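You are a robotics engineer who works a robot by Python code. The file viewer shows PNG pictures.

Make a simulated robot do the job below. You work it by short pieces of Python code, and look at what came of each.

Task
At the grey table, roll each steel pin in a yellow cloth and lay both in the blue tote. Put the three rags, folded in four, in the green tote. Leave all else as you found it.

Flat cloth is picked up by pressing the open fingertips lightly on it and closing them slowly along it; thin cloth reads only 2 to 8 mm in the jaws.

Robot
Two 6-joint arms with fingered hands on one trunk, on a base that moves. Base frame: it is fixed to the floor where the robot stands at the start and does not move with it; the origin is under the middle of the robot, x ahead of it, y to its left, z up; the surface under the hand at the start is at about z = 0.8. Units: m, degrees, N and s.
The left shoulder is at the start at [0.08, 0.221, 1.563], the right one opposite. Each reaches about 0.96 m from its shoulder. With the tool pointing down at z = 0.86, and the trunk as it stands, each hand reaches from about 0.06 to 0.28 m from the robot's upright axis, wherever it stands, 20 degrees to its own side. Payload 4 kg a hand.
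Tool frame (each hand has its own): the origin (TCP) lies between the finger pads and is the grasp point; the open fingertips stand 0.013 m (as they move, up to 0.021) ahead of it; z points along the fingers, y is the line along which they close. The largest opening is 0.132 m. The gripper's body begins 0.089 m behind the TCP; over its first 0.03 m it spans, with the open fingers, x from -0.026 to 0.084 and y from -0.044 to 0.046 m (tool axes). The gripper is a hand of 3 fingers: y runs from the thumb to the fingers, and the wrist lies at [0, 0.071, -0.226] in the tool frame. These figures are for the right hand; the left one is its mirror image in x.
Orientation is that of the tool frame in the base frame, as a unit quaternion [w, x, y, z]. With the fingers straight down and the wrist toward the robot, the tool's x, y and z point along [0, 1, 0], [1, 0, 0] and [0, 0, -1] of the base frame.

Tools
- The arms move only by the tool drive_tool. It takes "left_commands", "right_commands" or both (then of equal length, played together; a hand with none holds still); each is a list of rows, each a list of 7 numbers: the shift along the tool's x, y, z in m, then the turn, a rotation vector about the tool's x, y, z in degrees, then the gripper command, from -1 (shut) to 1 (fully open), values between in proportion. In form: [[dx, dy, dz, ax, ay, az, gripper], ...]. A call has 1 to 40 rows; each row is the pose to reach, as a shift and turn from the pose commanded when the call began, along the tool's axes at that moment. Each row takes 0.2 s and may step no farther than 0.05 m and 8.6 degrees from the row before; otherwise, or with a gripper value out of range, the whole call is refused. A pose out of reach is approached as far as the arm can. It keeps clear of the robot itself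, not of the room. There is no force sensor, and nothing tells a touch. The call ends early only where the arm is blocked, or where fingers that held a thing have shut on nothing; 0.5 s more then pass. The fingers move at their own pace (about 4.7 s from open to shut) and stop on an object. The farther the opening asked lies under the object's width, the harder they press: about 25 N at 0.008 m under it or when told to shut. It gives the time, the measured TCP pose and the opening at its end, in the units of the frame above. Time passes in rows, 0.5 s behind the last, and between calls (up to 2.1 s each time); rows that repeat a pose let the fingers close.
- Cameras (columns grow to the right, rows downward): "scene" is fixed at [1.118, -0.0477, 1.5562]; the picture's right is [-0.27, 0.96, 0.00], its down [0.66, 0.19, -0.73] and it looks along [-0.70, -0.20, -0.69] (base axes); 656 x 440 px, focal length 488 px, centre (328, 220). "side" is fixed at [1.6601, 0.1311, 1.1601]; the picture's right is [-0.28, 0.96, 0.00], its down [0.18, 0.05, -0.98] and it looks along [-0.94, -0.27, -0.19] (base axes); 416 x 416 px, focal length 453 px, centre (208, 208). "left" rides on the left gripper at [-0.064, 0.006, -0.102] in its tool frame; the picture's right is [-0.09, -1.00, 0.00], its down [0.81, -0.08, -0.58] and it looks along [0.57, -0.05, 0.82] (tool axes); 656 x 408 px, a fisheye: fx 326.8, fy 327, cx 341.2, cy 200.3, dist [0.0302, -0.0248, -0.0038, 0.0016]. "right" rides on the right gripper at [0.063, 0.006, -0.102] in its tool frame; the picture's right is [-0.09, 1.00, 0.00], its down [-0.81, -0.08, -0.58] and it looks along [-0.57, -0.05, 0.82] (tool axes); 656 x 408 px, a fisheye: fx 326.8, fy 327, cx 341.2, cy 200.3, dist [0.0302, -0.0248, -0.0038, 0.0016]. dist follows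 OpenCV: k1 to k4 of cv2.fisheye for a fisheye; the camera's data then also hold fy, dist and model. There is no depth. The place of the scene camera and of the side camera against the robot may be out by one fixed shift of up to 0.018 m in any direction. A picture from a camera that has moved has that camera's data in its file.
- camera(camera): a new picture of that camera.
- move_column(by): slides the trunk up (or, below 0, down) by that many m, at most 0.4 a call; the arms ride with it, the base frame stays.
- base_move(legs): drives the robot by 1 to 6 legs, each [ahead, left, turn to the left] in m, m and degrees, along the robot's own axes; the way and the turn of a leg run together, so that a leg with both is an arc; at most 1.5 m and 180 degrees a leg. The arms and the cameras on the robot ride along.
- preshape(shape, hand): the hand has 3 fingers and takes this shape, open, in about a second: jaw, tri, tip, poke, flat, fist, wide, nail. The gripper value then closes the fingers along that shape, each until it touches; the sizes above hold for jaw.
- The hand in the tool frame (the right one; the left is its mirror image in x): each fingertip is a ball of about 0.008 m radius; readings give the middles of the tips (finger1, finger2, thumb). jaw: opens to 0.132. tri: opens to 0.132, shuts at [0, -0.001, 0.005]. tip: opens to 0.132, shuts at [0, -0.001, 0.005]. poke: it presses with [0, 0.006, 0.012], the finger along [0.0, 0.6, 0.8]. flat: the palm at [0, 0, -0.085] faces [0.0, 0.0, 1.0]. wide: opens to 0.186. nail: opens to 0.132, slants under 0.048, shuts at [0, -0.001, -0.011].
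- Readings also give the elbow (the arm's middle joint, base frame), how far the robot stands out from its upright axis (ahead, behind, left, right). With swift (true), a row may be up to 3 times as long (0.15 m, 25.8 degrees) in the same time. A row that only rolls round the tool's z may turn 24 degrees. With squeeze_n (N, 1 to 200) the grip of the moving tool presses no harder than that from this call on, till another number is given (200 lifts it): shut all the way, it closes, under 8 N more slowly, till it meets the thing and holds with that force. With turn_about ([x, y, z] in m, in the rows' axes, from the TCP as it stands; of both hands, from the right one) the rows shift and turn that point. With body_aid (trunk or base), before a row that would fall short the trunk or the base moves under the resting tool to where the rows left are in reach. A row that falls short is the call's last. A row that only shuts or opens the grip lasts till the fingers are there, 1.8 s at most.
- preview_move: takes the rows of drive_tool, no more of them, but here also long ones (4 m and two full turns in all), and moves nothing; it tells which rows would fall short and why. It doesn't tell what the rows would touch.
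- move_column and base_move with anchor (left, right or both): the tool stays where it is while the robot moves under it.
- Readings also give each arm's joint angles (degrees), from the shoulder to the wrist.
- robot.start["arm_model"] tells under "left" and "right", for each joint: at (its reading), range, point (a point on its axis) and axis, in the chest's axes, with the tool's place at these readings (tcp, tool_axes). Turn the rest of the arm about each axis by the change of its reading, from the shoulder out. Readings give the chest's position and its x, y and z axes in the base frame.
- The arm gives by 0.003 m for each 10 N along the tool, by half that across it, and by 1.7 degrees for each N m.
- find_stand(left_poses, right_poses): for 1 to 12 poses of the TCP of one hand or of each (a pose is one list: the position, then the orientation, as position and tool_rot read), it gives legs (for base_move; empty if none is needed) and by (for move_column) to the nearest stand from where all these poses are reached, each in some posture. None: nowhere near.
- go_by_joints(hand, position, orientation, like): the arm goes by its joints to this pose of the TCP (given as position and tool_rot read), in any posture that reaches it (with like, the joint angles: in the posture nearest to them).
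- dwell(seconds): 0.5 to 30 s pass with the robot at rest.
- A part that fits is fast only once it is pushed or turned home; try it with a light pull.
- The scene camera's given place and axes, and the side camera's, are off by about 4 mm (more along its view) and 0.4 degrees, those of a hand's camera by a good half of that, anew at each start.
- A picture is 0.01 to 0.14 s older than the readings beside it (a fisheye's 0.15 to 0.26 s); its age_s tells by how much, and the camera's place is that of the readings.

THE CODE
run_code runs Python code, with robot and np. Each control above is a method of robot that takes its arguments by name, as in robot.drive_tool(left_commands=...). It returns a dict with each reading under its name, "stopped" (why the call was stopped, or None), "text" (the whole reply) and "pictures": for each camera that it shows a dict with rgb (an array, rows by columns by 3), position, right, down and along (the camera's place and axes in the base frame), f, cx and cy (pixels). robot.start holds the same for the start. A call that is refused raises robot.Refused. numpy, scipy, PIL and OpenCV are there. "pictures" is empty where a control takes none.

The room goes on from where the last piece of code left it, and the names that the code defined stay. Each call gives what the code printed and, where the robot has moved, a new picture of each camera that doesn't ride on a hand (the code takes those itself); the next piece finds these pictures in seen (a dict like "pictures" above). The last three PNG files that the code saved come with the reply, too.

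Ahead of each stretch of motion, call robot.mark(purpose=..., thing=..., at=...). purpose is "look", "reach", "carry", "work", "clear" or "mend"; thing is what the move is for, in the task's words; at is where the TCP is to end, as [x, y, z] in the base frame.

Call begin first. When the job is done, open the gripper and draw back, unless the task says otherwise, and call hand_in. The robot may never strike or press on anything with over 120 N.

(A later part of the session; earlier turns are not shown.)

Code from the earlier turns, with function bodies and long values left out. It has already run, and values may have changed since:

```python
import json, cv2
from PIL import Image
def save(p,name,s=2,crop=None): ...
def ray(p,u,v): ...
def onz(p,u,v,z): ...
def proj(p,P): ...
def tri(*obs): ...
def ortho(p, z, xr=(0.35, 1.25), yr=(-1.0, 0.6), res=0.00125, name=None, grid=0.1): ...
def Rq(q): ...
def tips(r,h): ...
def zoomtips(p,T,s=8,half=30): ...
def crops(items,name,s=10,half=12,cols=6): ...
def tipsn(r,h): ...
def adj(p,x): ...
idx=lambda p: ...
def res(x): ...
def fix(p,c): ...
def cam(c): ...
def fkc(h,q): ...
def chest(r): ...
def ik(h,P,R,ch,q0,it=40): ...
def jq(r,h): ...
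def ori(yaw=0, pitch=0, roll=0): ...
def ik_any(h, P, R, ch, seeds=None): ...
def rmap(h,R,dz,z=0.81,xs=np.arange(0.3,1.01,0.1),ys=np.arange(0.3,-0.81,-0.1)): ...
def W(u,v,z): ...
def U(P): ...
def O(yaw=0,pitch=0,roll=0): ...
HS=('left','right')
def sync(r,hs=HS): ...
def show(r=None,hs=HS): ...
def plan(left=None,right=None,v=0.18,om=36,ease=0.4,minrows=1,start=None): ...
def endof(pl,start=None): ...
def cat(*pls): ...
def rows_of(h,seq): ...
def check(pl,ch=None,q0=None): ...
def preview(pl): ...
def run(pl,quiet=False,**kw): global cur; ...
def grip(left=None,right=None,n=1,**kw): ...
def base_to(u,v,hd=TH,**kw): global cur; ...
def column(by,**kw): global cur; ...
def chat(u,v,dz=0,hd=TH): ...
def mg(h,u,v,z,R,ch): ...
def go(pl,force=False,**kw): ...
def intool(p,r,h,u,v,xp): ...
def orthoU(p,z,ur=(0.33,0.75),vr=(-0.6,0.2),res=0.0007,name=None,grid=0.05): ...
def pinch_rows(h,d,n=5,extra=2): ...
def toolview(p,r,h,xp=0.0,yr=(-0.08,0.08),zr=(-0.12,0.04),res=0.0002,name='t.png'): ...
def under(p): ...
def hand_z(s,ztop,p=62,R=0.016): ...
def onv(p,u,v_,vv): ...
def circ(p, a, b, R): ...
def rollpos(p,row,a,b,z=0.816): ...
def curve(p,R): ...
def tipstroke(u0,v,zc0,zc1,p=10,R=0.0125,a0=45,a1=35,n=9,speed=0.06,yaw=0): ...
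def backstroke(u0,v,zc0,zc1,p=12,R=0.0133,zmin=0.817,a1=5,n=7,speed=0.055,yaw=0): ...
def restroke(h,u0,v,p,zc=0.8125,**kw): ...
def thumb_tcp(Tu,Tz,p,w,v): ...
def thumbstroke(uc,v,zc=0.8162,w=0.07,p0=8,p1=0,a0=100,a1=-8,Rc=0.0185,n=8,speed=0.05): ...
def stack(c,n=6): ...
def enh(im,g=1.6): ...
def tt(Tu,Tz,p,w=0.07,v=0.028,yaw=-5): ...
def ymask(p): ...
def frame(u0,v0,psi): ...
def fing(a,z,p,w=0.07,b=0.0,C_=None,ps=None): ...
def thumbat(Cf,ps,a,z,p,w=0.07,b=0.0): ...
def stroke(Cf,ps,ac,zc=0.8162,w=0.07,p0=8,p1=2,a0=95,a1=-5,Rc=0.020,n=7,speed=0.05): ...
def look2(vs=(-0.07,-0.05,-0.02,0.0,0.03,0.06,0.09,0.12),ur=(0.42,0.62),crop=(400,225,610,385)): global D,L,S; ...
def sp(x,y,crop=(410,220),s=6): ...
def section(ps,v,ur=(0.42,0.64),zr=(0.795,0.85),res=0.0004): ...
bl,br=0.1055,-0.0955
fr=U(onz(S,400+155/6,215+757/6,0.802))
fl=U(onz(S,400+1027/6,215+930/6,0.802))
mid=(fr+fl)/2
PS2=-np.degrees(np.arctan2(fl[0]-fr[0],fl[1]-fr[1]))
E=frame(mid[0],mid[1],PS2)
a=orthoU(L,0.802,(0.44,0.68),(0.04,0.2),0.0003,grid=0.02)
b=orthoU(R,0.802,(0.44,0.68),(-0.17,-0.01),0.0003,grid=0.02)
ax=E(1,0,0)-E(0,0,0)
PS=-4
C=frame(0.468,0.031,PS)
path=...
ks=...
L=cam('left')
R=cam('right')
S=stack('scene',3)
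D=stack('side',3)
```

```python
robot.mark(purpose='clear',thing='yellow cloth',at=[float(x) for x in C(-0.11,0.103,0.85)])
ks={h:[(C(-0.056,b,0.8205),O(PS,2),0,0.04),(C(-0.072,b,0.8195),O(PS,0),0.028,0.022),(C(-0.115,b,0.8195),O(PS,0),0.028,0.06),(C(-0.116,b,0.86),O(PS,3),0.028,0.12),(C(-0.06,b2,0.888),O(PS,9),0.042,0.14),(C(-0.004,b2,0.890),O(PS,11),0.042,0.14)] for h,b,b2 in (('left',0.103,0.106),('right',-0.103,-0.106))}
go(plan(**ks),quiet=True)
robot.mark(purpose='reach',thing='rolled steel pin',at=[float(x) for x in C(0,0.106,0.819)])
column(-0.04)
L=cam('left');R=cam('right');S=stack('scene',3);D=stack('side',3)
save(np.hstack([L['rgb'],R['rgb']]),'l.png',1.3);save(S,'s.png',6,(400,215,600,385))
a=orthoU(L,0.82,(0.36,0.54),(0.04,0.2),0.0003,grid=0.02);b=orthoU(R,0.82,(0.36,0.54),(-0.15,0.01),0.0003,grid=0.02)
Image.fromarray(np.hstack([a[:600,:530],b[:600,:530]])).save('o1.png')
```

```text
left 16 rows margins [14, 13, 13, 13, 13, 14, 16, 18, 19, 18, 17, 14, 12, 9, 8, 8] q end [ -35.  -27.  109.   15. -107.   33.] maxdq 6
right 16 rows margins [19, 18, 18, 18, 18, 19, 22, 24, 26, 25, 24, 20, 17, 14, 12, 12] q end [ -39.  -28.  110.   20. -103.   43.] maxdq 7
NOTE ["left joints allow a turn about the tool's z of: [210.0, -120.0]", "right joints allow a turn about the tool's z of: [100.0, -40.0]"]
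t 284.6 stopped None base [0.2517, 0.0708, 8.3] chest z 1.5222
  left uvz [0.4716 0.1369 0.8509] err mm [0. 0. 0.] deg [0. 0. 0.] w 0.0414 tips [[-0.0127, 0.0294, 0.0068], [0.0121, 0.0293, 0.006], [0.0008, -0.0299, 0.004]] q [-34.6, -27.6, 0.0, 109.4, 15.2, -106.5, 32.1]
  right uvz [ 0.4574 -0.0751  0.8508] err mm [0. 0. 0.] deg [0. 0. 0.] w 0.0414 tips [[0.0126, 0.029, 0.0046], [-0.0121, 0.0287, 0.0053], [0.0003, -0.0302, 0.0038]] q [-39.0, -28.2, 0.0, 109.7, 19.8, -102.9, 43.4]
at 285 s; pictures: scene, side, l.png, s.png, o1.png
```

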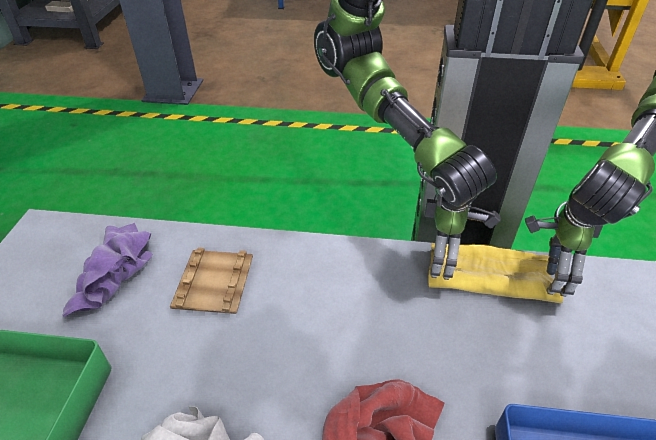

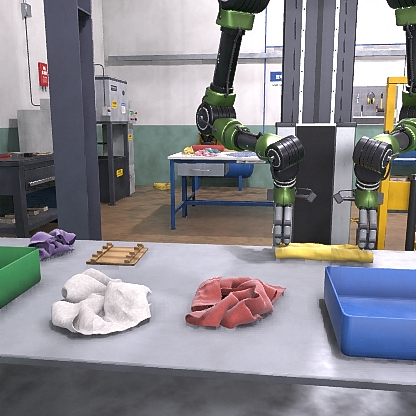

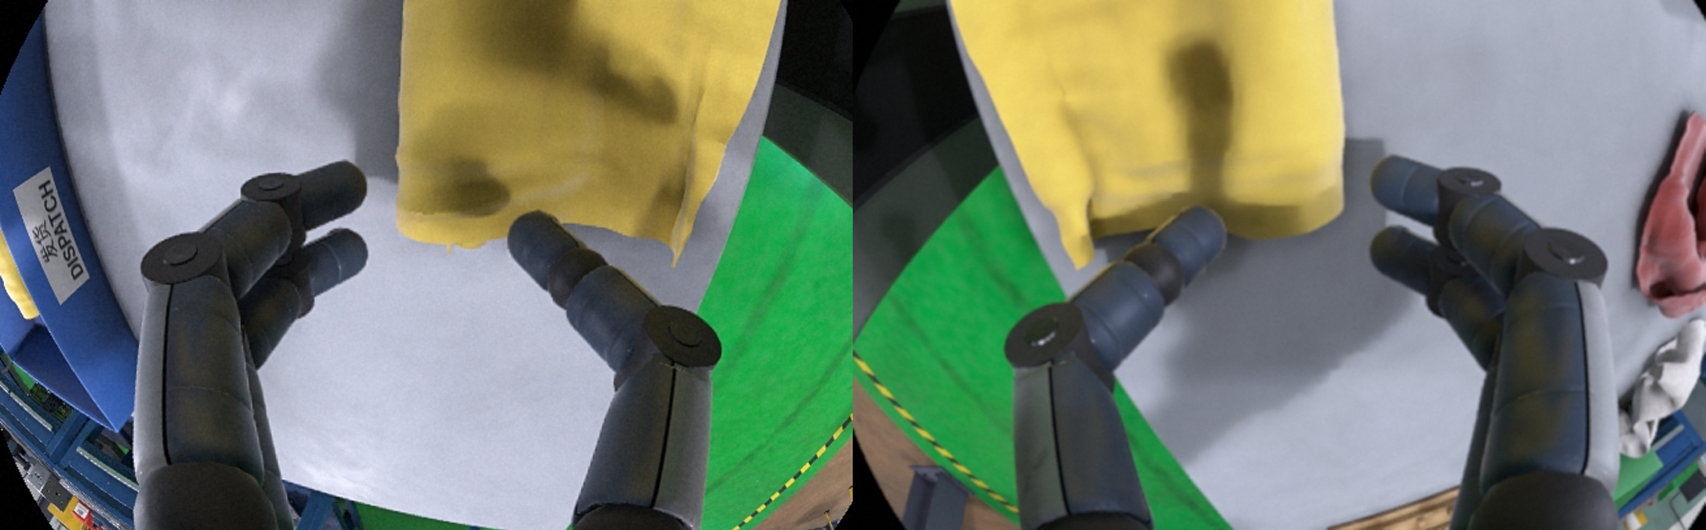

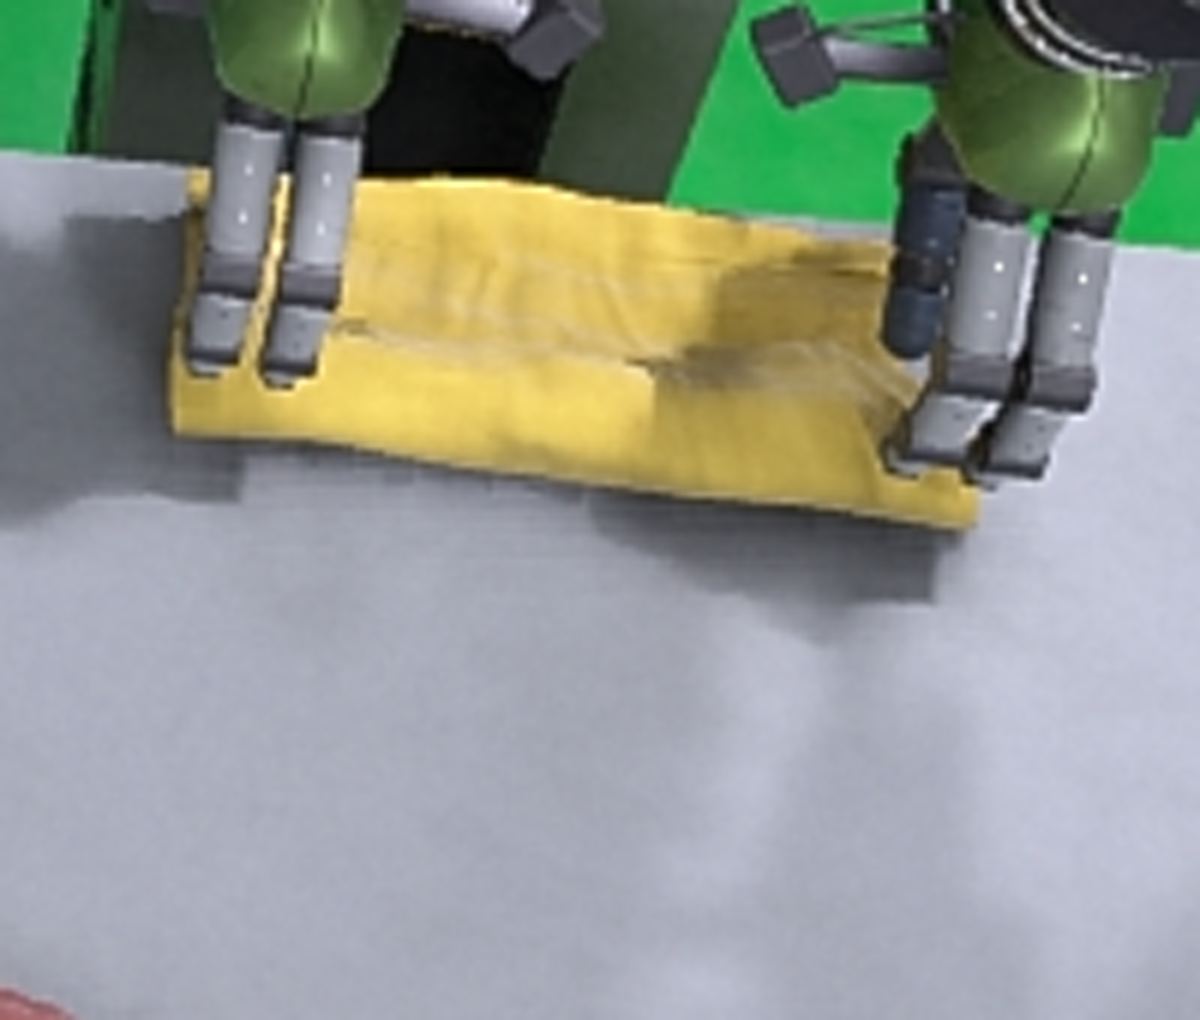

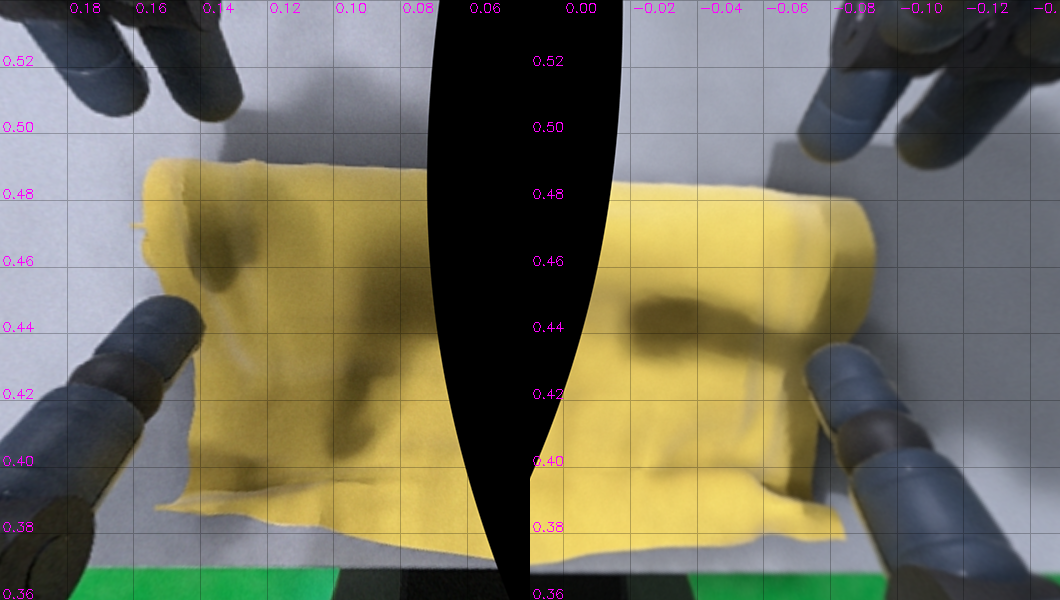

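```python
go(plan(left=[(W(0.474,0.138,0.8195),O(-3.5,2),0.042,0.06)],right=[(W(0.4615,-0.072,0.8195),O(-3.5,2),0.042,0.06)]),quiet=True)
run({h:pinch_rows(h,W(0,0,0),n=1,extra=1) for h in HS},squeeze_n=40)
L=cam('left');R=cam('right');save(np.hstack([L['rgb'],R['rgb']]),'l0.png',1.3)
robot.mark(purpose='carry',thing='rolled steel pin',at=[float(x) for x in W(0.85,0.27,0.84)])
go(plan(left=[(W(0.474,0.133,0.838),O(-3.5,5),0,0.03),(W(0.478,0.133,0.856),O(-3,9),0,0.04)],right=[(W(0.4615,-0.067,0.838),O(-3.5,5),0,0.03),(W(0.467,-0.067,0.856),O(-3,9),0,0.04)]))
L=cam('left');R=cam('right');S=stack('scene',3);D=stack('side',3)
save(np.hstack([L['rgb'],R['rgb']]),'l.png',1.3);save(D,'d.png',8,(255,205,400,290))
```

```text
left 5 rows margins [7, 6, 4, 3, 3] q end [ -30.  -21.   99.   17. -112.   28.] maxdq 4
right 5 rows margins [11, 9, 8, 6, 6] q end [ -32.  -22.   99.   22. -108.   37.] maxdq 4
NOTE ["left joints allow a turn about the tool's z of: [20.0, -130.0]", "right joints allow a turn about the tool's z of: [110.0, -30.0]"]
NOTE ["left joints allow a turn about the tool's z of: [20.0, -130.0]", "right joints allow a turn about the tool's z of: [110.0, -30.0]"]
t 288.8 stopped None base [0.2517, 0.0708, 8.4] chest z 1.5224
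  left uvz [0.4738 0.1381 0.8189] err mm [-0.2  0.1 -0.6] deg [ 0.2  0.1 -0. ] w 0.0 tips [[-0.0109, 0.0065, 0.0058], [0.0119, 0.0059, 0.0053], [-0.0003, -0.0088, 0.0042]] q [-29.5, -20.9, 0.0, 98.3, 16.9, -111.6, 27.8]
  right uvz [ 0.4619 -0.0716  0.819 ] err mm [ 0.4  0.4 -0.5] deg [ 0.1 -0.1  0.1] w 0.0 tips [[0.012, 0.0108, 0.0058], [-0.0121, 0.0059, 0.005], [0.0001, -0.0069, 0.004]] q [-32.9, -21.7, 0.0, 98.9, 22.4, -108.0, 37.1]
left 8 rows margins [3, 3, 3, 3, 3, 4, 4, 4] q end [ -34.  -25.  109.   16. -110.   33.] maxdq 2
right 8 rows margins [6, 6, 7, 7, 7, 7, 7, 8] q end [ -37.  -26.  109.   20. -107.   42.] maxdq 2
NOTE ["left joints allow a turn about the tool's z of: [20.0, -120.0]", "right joints allow a turn about the tool's z of: [110.0, -30.0]"]
t 291.3 stopped None base [0.2517, 0.0708, 8.4] chest z 1.5224
  left uvz [0.4784 0.1336 0.8549] err mm [ 0.4  0.6 -1.1] deg [ 0.3  0.1 -0.1] w 0.0 tips [[-0.0109, 0.0065, 0.0058], [0.0119, 0.0059, 0.0053], [-0.0003, -0.0088, 0.0042]] q [-33.4, -25.4, 0.0, 108.5, 16.1, -109.9, 32.8]
  right uvz [ 0.4674 -0.0675  0.8557] err mm [ 0.4 -0.5 -0.3] deg [0.2 0.  0.1] w 0.0 tips [[0.0114, 0.009, 0.0051], [-0.0119, 0.0057, 0.0055], [0.0001, -0.0069, 0.004]] q [-37.5, -25.7, 0.0, 108.9, 20.4, -106.7, 41.9]
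at 291 s; pictures: scene, side, l0.png, l.png, d.png
```

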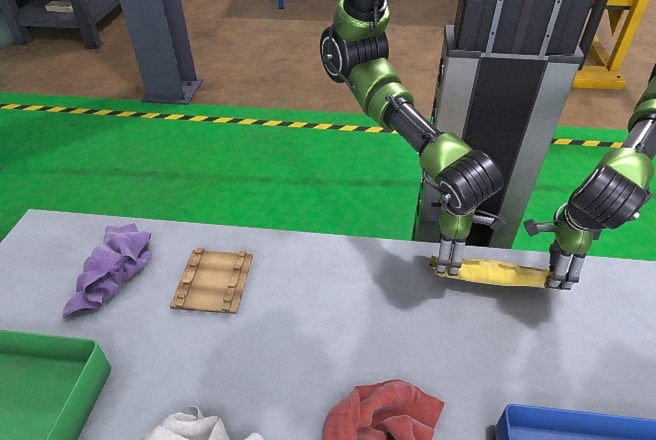

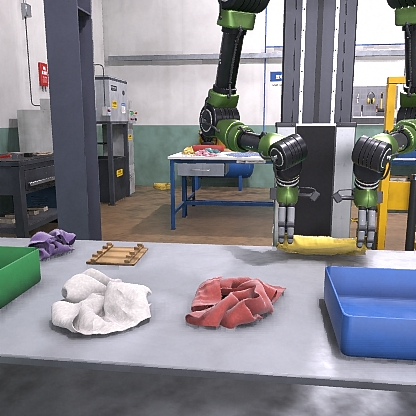

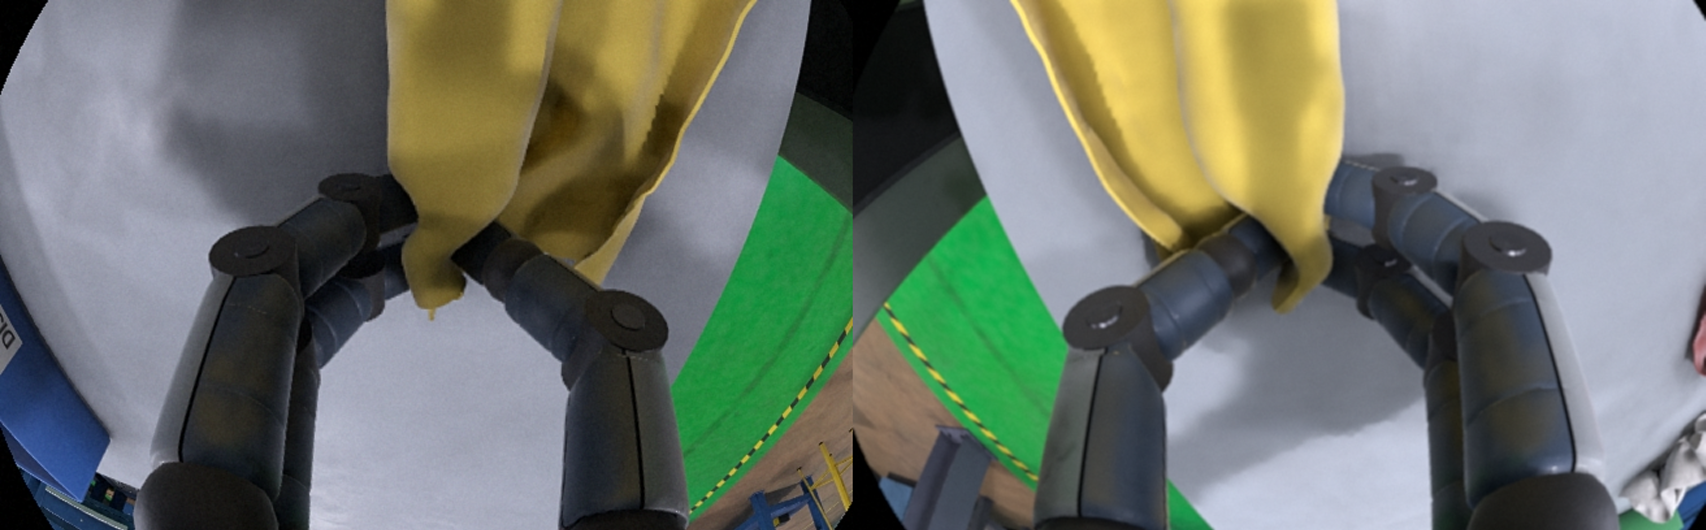

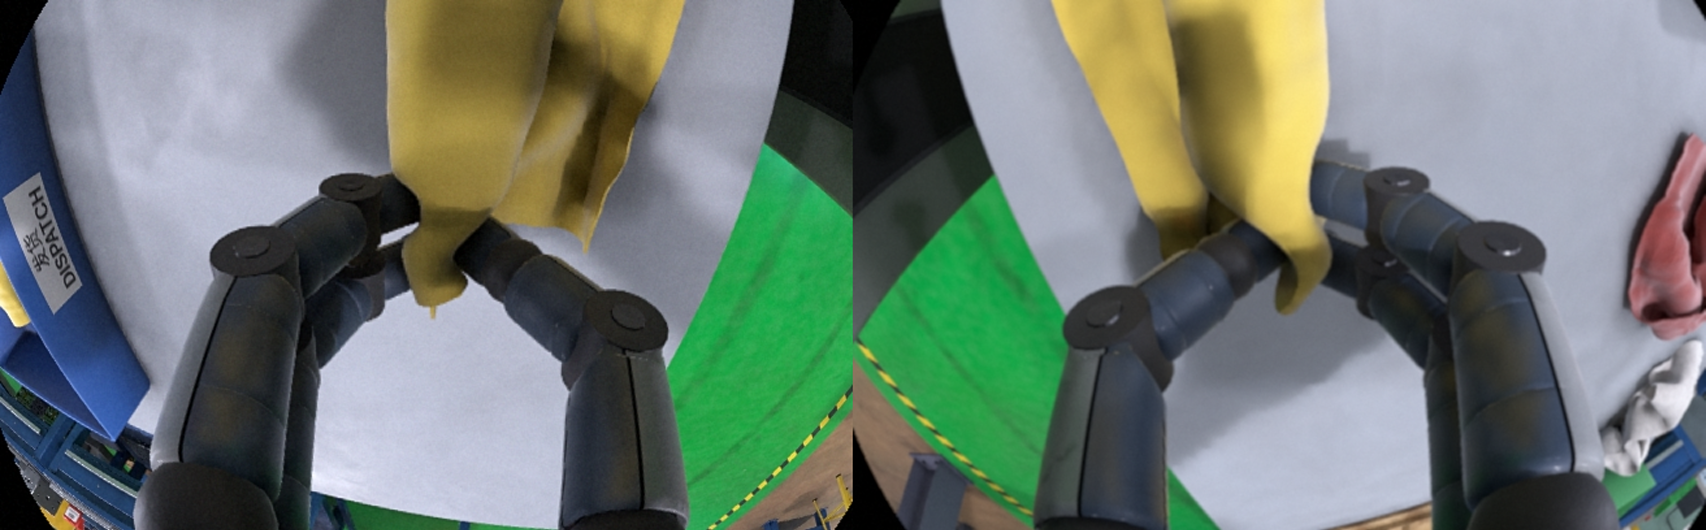

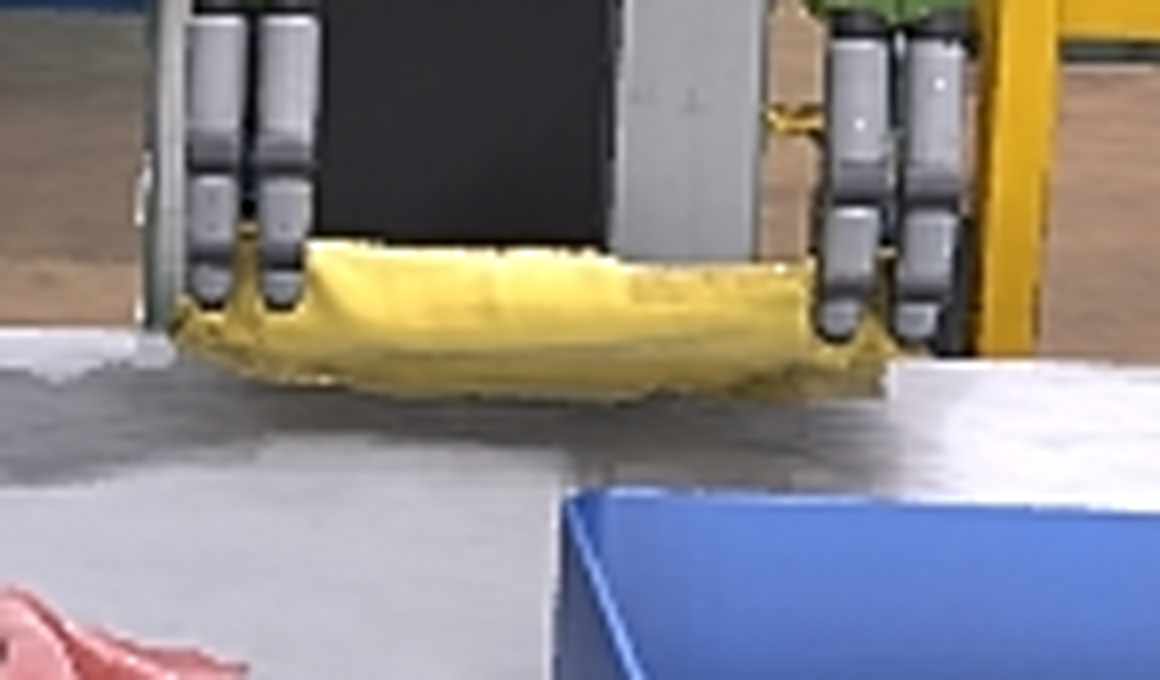

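```python
path=[(0.55,0.072,0.905,22,-2),(0.66,0.135,0.945,32,-1),(0.78,0.168,0.948,34,0),(0.866,0.168,0.918,33,0),(0.878,0.168,0.888,33,0)]
ks={h:[(frame(u,v,y)(0,b,z),O(y,p),0,0.16 if i<4 else 0.08) for i,(u,v,z,p,y) in enumerate(path)] for h,b in (('left',0.1002),('right',-0.1002))}
go(plan(**ks))
L=cam('left');R=cam('right');D=stack('side',3)
save(np.hstack([L['rgb'],R['rgb']]),'l.png',1.3);save(D,'d.png',7,(290,200,416,370))
```

```text
left 19 rows margins [4, 4, 4, 5, 5, 5, 5, 6, 6, 6, 6, 7, 7, 9, 12, 15, 17, 20, 20] q end [  3.  15.  72.  -0. -94.  -2.] maxdq 8
right 19 rows margins [7, 7, 7, 8, 7, 6, 6, 6, 8, 8, 9, 10, 11, 14, 18, 21, 25, 27, 28] q end [-29.  29.  51.   4. -86.  28.] maxdq 9
NOTE ["left joints allow a turn about the tool's z of: [160.0, -170.0]", "right joints allow a turn about the tool's z of: [130.0, -200.0]"]
t 295.8 stopped None base [0.2517, 0.0708, 8.3] chest z 1.5224
  left uvz [0.8787 0.2687 0.8859] err mm [ 0.7  0.5 -2.1] deg [-0.2  0.2 -0.1] w 0.0 tips [[-0.0109, 0.0065, 0.0058], [0.0119, 0.0059, 0.0053], [0.0005, -0.0083, 0.0044]] q [3.0, 15.0, 0.0, 72.3, -0.2, -94.3, -2.8]
  right uvz [0.8783 0.0691 0.8864] err mm [ 0.3  1.3 -1.6] deg [ 0. -0.  0.] w 0.0 tips [[0.0114, 0.009, 0.0051], [-0.0119, 0.0071, 0.0059], [0.0001, -0.0069, 0.0032]] q [-29.4, 28.4, 0.0, 51.9, 3.4, -86.3, 28.6]
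at 296 s; pictures: scene, side, l.png, d.png
```

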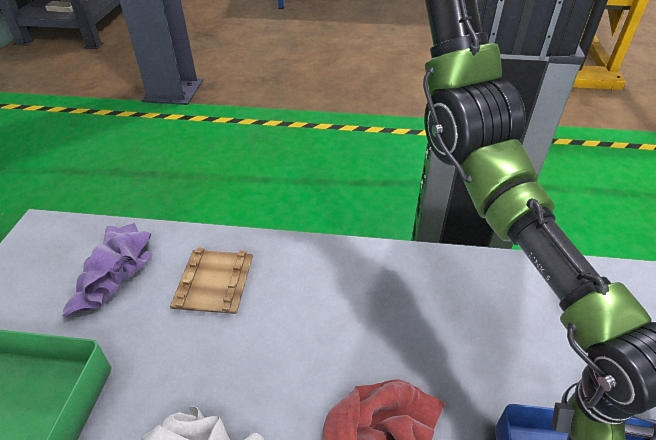

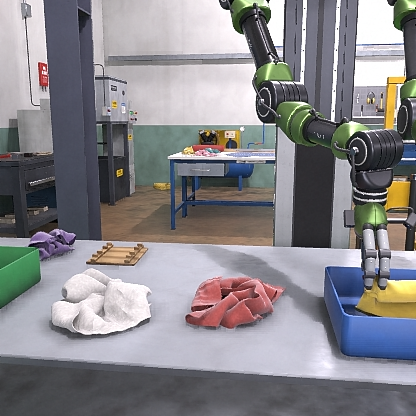

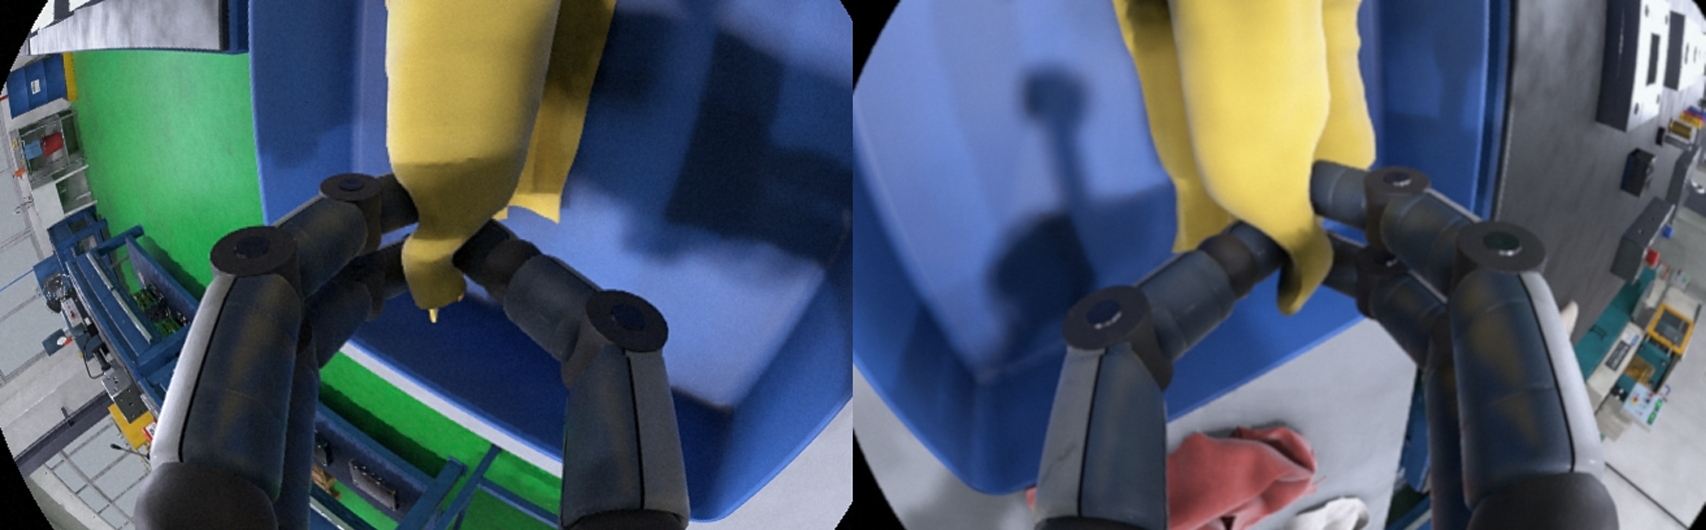

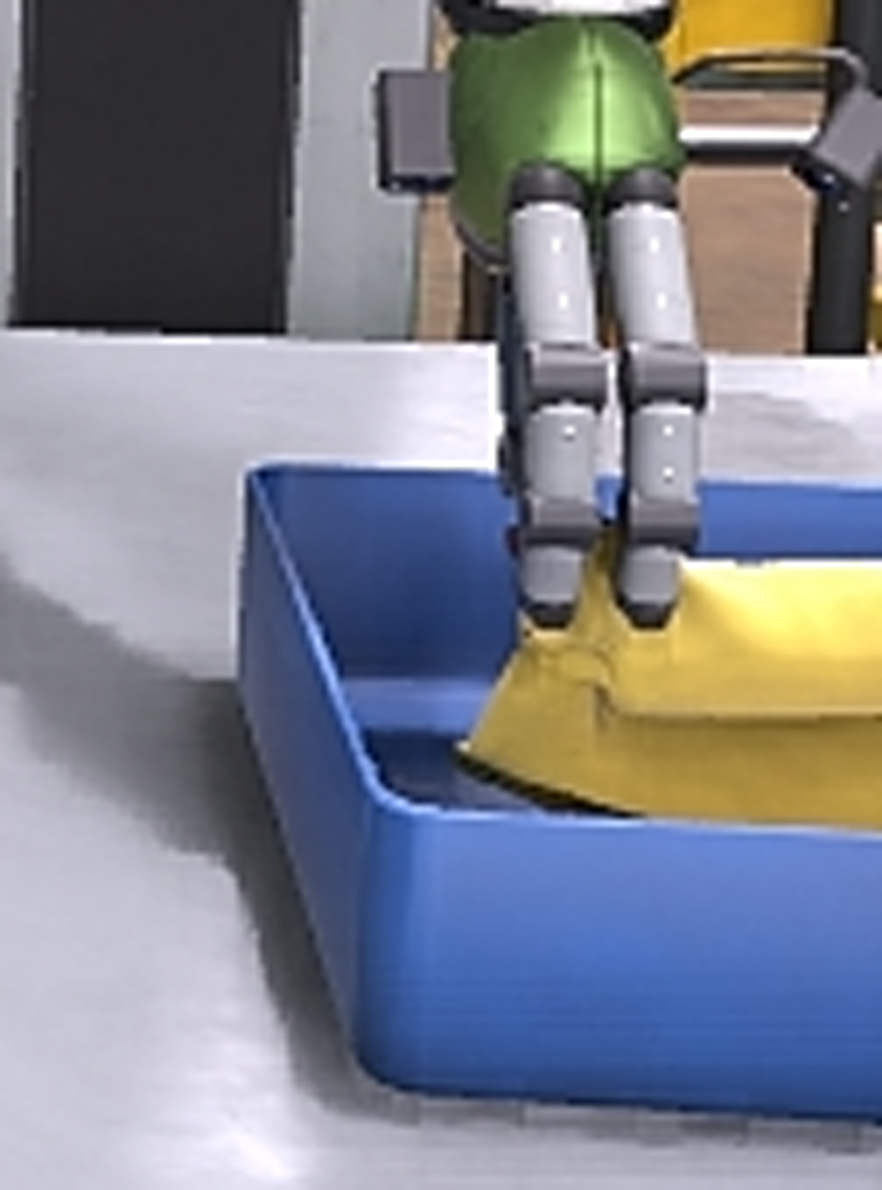

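```python
path=[(0.881,0.864,34,0.05),(0.864,0.852,33,0.035),(0.852,0.840,29,0.035),(0.848,0.831,25,0.03)]
ks={h:[(W(u,0.168+b,z),O(0,p),0,s) for (u,z,p,s) in path] for h,b in (('left',0.1002),('right',-0.1002))}
go(plan(**ks))
L=cam('left');R=cam('right');D=stack('side',3)
save(np.hstack([L['rgb'],R['rgb']]),'l.png',1.3);save(D,'d.png',7,(290,200,416,370))
```

```text
left 12 rows margins [20, 22, 24, 26, 26, 25, 25, 24, 23, 22, 22, 22] q end [  3.  17.  61.  -1. -93.  -2.] maxdq 2
right 12 rows margins [28, 31, 33, 34, 34, 34, 34, 33, 33, 33, 32, 31] q end [-29.  34.  33.   7. -81.  27.] maxdq 4
NOTE ["left joints allow a turn about the tool's z of: [160.0, -170.0]", "right joints allow a turn about the tool's z of: [130.0, -20.0]"]
t 298.9 stopped None base [0.2517, 0.0708, 8.4] chest z 1.5226
  left uvz [0.849  0.2698 0.8304] err mm [ 1.   1.6 -0.6] deg [0.1 0.  0.1] w 0.0 tips [[-0.0109, 0.0065, 0.0058], [0.0119, 0.0059, 0.0053], [0.0005, -0.0083, 0.0044]] q [3.0, 17.9, 0.0, 59.6, -0.8, -92.3, -2.4]
  right uvz [0.8523 0.0701 0.8357] err mm [4.3 2.3 4.7] deg [ 0.5 -0.6 -0.1] w 0.0 tips [[0.0124, 0.0104, 0.0051], [-0.0119, 0.0071, 0.0059], [0.0013, -0.0055, 0.0022]] q [-29.0, 34.9, 0.0, 32.5, 7.4, -79.9, 26.7]
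at 299 s; pictures: scene, side, l.png, d.png
```

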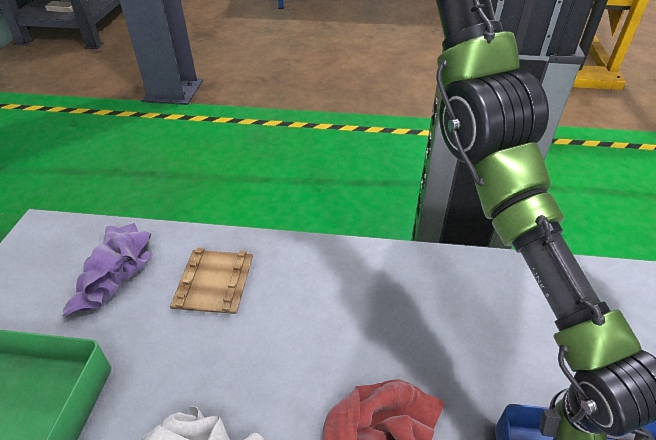

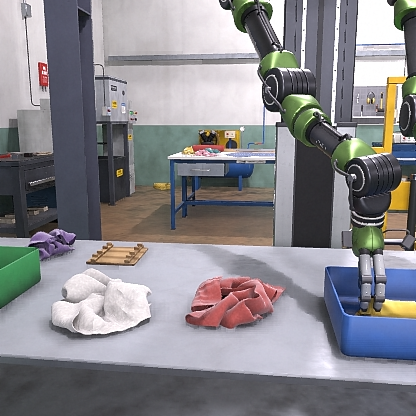

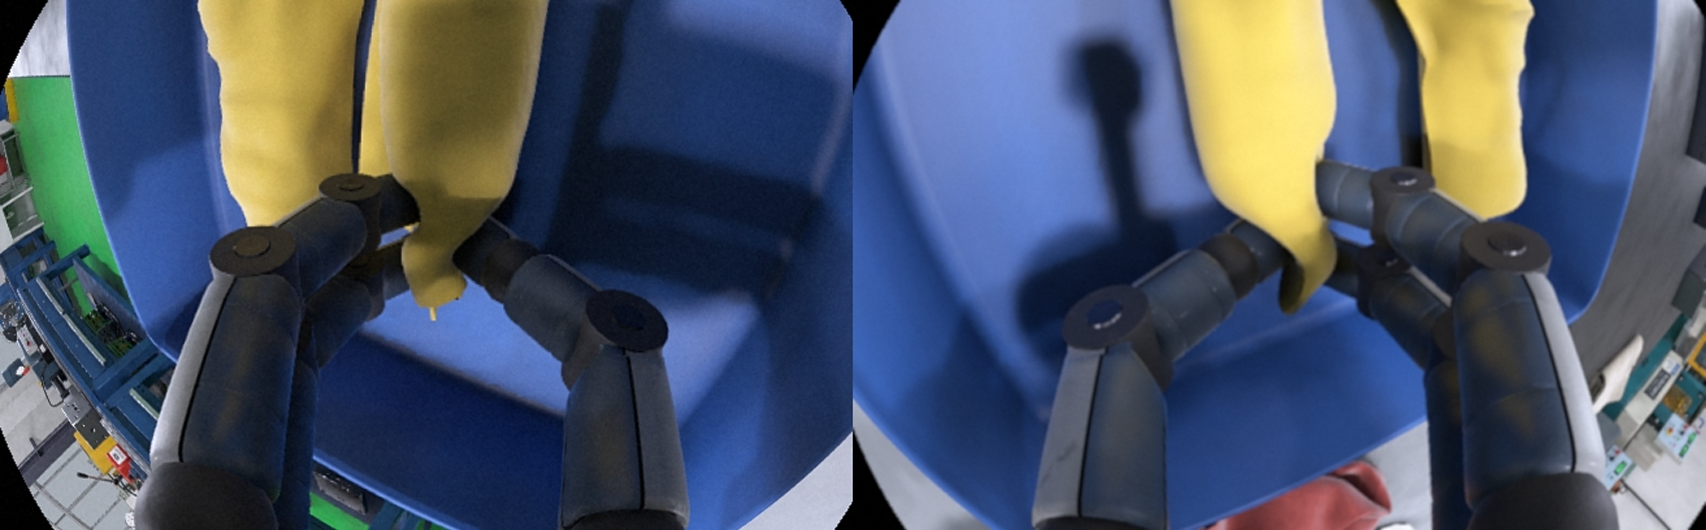

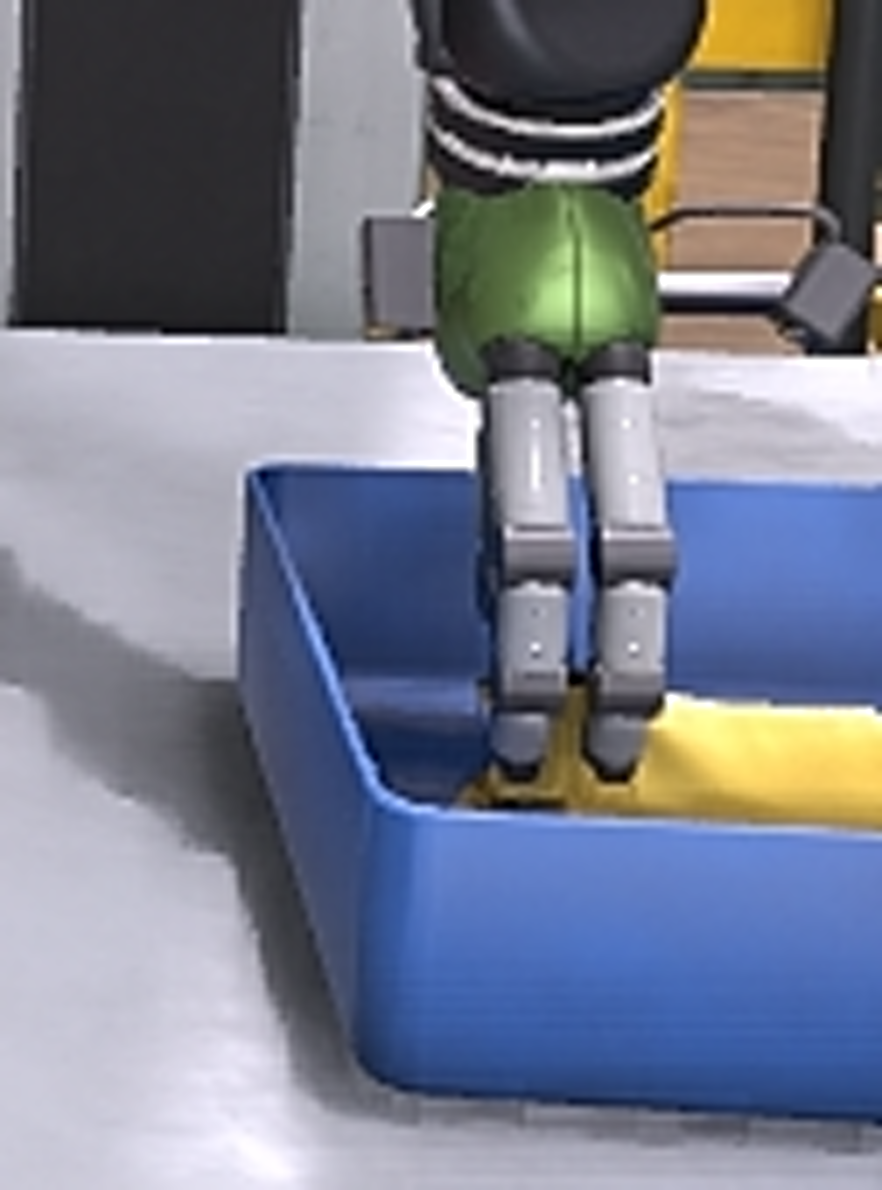

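```python
robot.mark(purpose='clear',thing='rolled steel pin',at=[float(x) for x in W(0.84,0.268,0.92)])
go(plan(left=[(W(0.857,0.269,0.836),O(0,25),0.034,0.008),(W(0.853,0.272,0.87),O(0,27),0.034,0.06),(W(0.835,0.272,0.925),O(0,32),0.034,0.12)],
        right=[(W(0.859,0.067,0.841),O(0,25),0.034,0.008),(W(0.853,0.064,0.874),O(0,27),0.034,0.06),(W(0.835,0.060,0.925),O(0,32),0.034,0.12)]))
L=stack('left',3);R=stack('right',3);D=stack('side',3)
save(L,'l.png',2);save(R,'r.png',2);save(D,'d.png',7,(290,200,416,370))
```

```text
left 17 rows margins [22, 22, 22, 22, 22, 22, 22, 22, 22, 22, 21, 20, 17, 15, 13, 11, 10] q end [   3.    8.   88.   -1. -104.   -3.] maxdq 7
right 17 rows margins [29, 27, 26, 25, 24, 24, 24, 25, 26, 28, 30, 30, 26, 23, 19, 17, 16] q end [-30.  20.  72.   4. -99.  30.] maxdq 9
NOTE ["left joints allow a turn about the tool's z of: [160.0, -170.0]", "right joints allow a turn about the tool's z of: [130.0, -200.0]"]
t 304.4 stopped None base [0.2517, 0.0708, 8.4] chest z 1.5224
  left uvz [0.8349 0.2714 0.9242] err mm [-0.1 -0.6 -0.8] deg [ 0.1  0.3 -0.1] w 0.0346 tips [[-0.0119, 0.0254, 0.0055], [0.0124, 0.0244, 0.0041], [-0.0006, -0.0264, 0.0034]] q [3.4, 8.2, 0.0, 87.8, -0.7, -104.1, -3.3]
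  right uvz [0.8348 0.0605 0.9242] err mm [-0.2  0.5 -0.8] deg [ 0.   0.1 -0. ] w 0.0356 tips [[0.0122, 0.0249, 0.0046], [-0.0117, 0.0253, 0.0049], [0.0004, -0.0271, 0.0046]] q [-30.6, 19.7, 0.0, 72.0, 4.1, -98.5, 30.6]
at 304 s; pictures: scene, side, l.png, r.png, d.png
```

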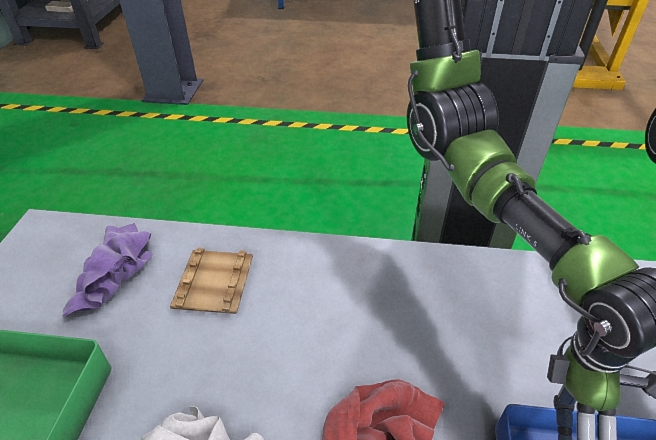

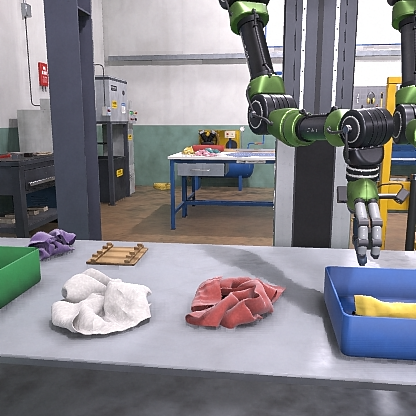

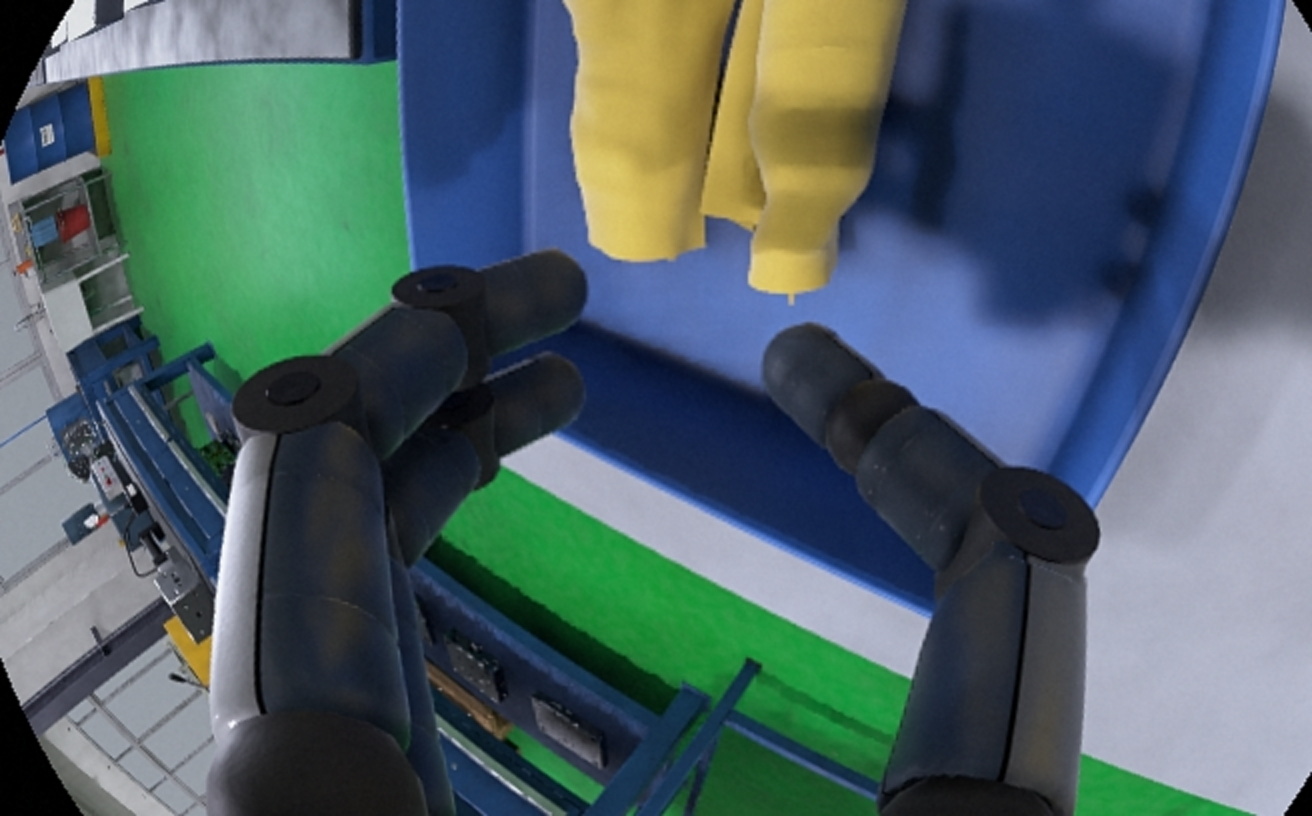

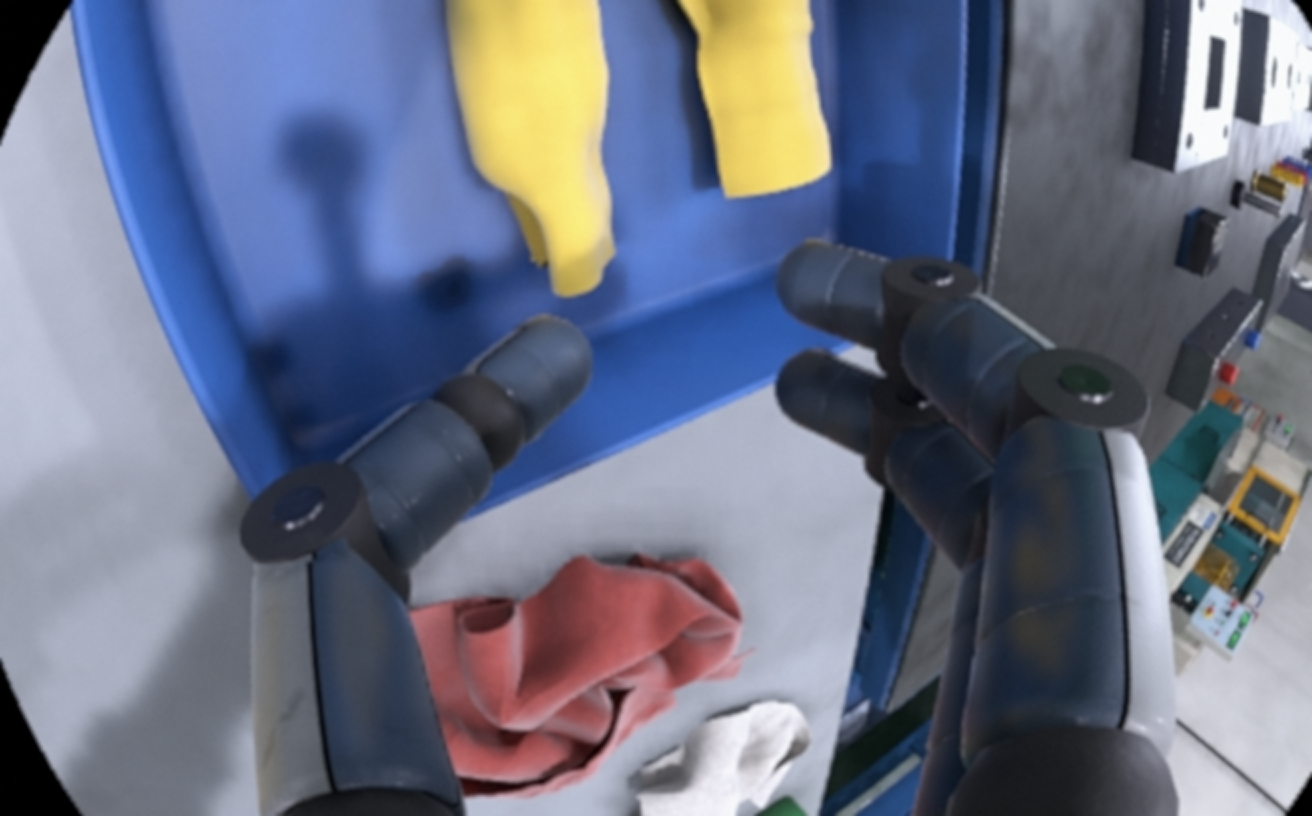

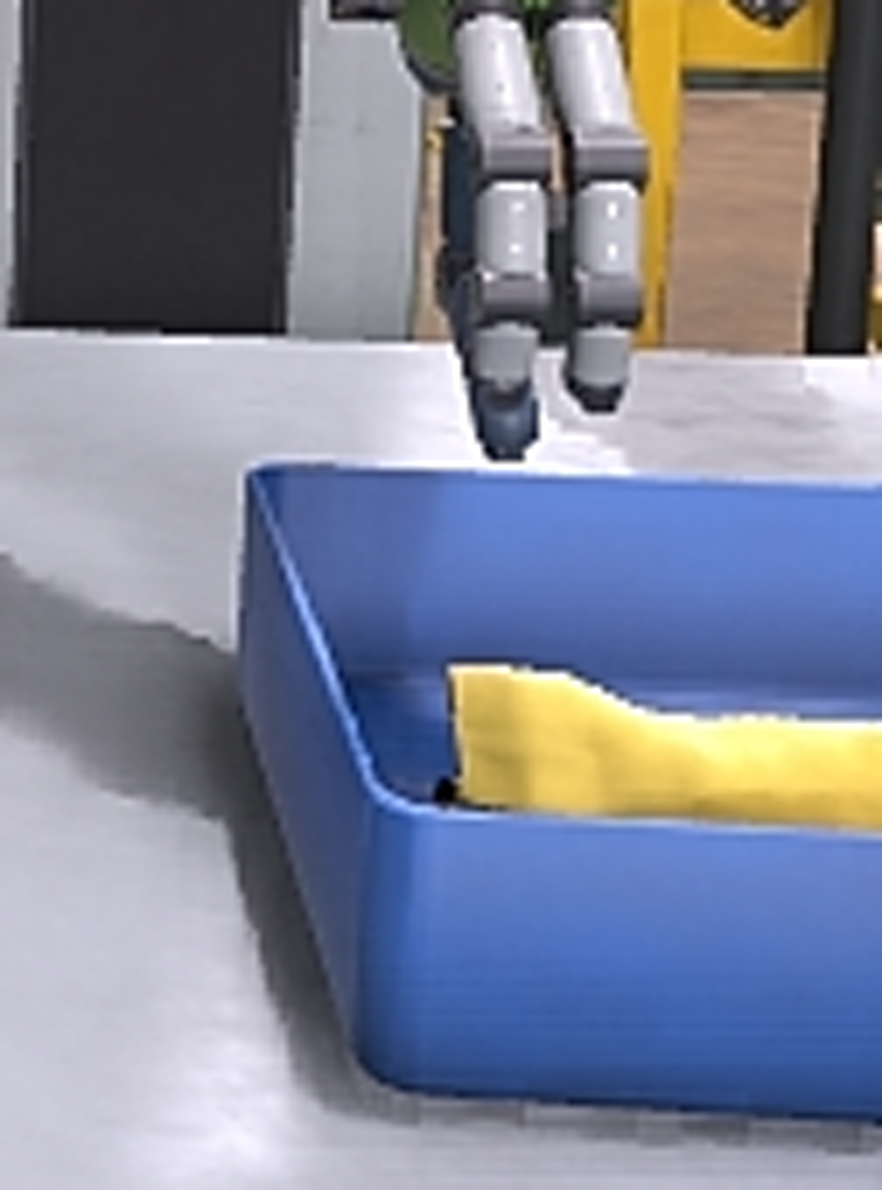

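```python
S=stack('scene',10);D=stack('side',10);R48=stack('right',8)
def sharp(p,k=0.8,g=0.8):
    im=p['rgb'].astype(float);im=np.clip(im+k*(im-cv2.GaussianBlur(im,(0,0),1.2)),0,255);q=dict(p);q['rgb']=(255*(im/255)**g).astype(np.uint8);return q
save(sharp(S),'s.png',9,(315,370,455,440));save(sharp(D),'d.png',12,(178,268,292,336));save(sharp(R48,1.5),'r.png',7,(195,265,390,408))
```

```text
at 304 s; pictures: s.png, d.png, r.png
```

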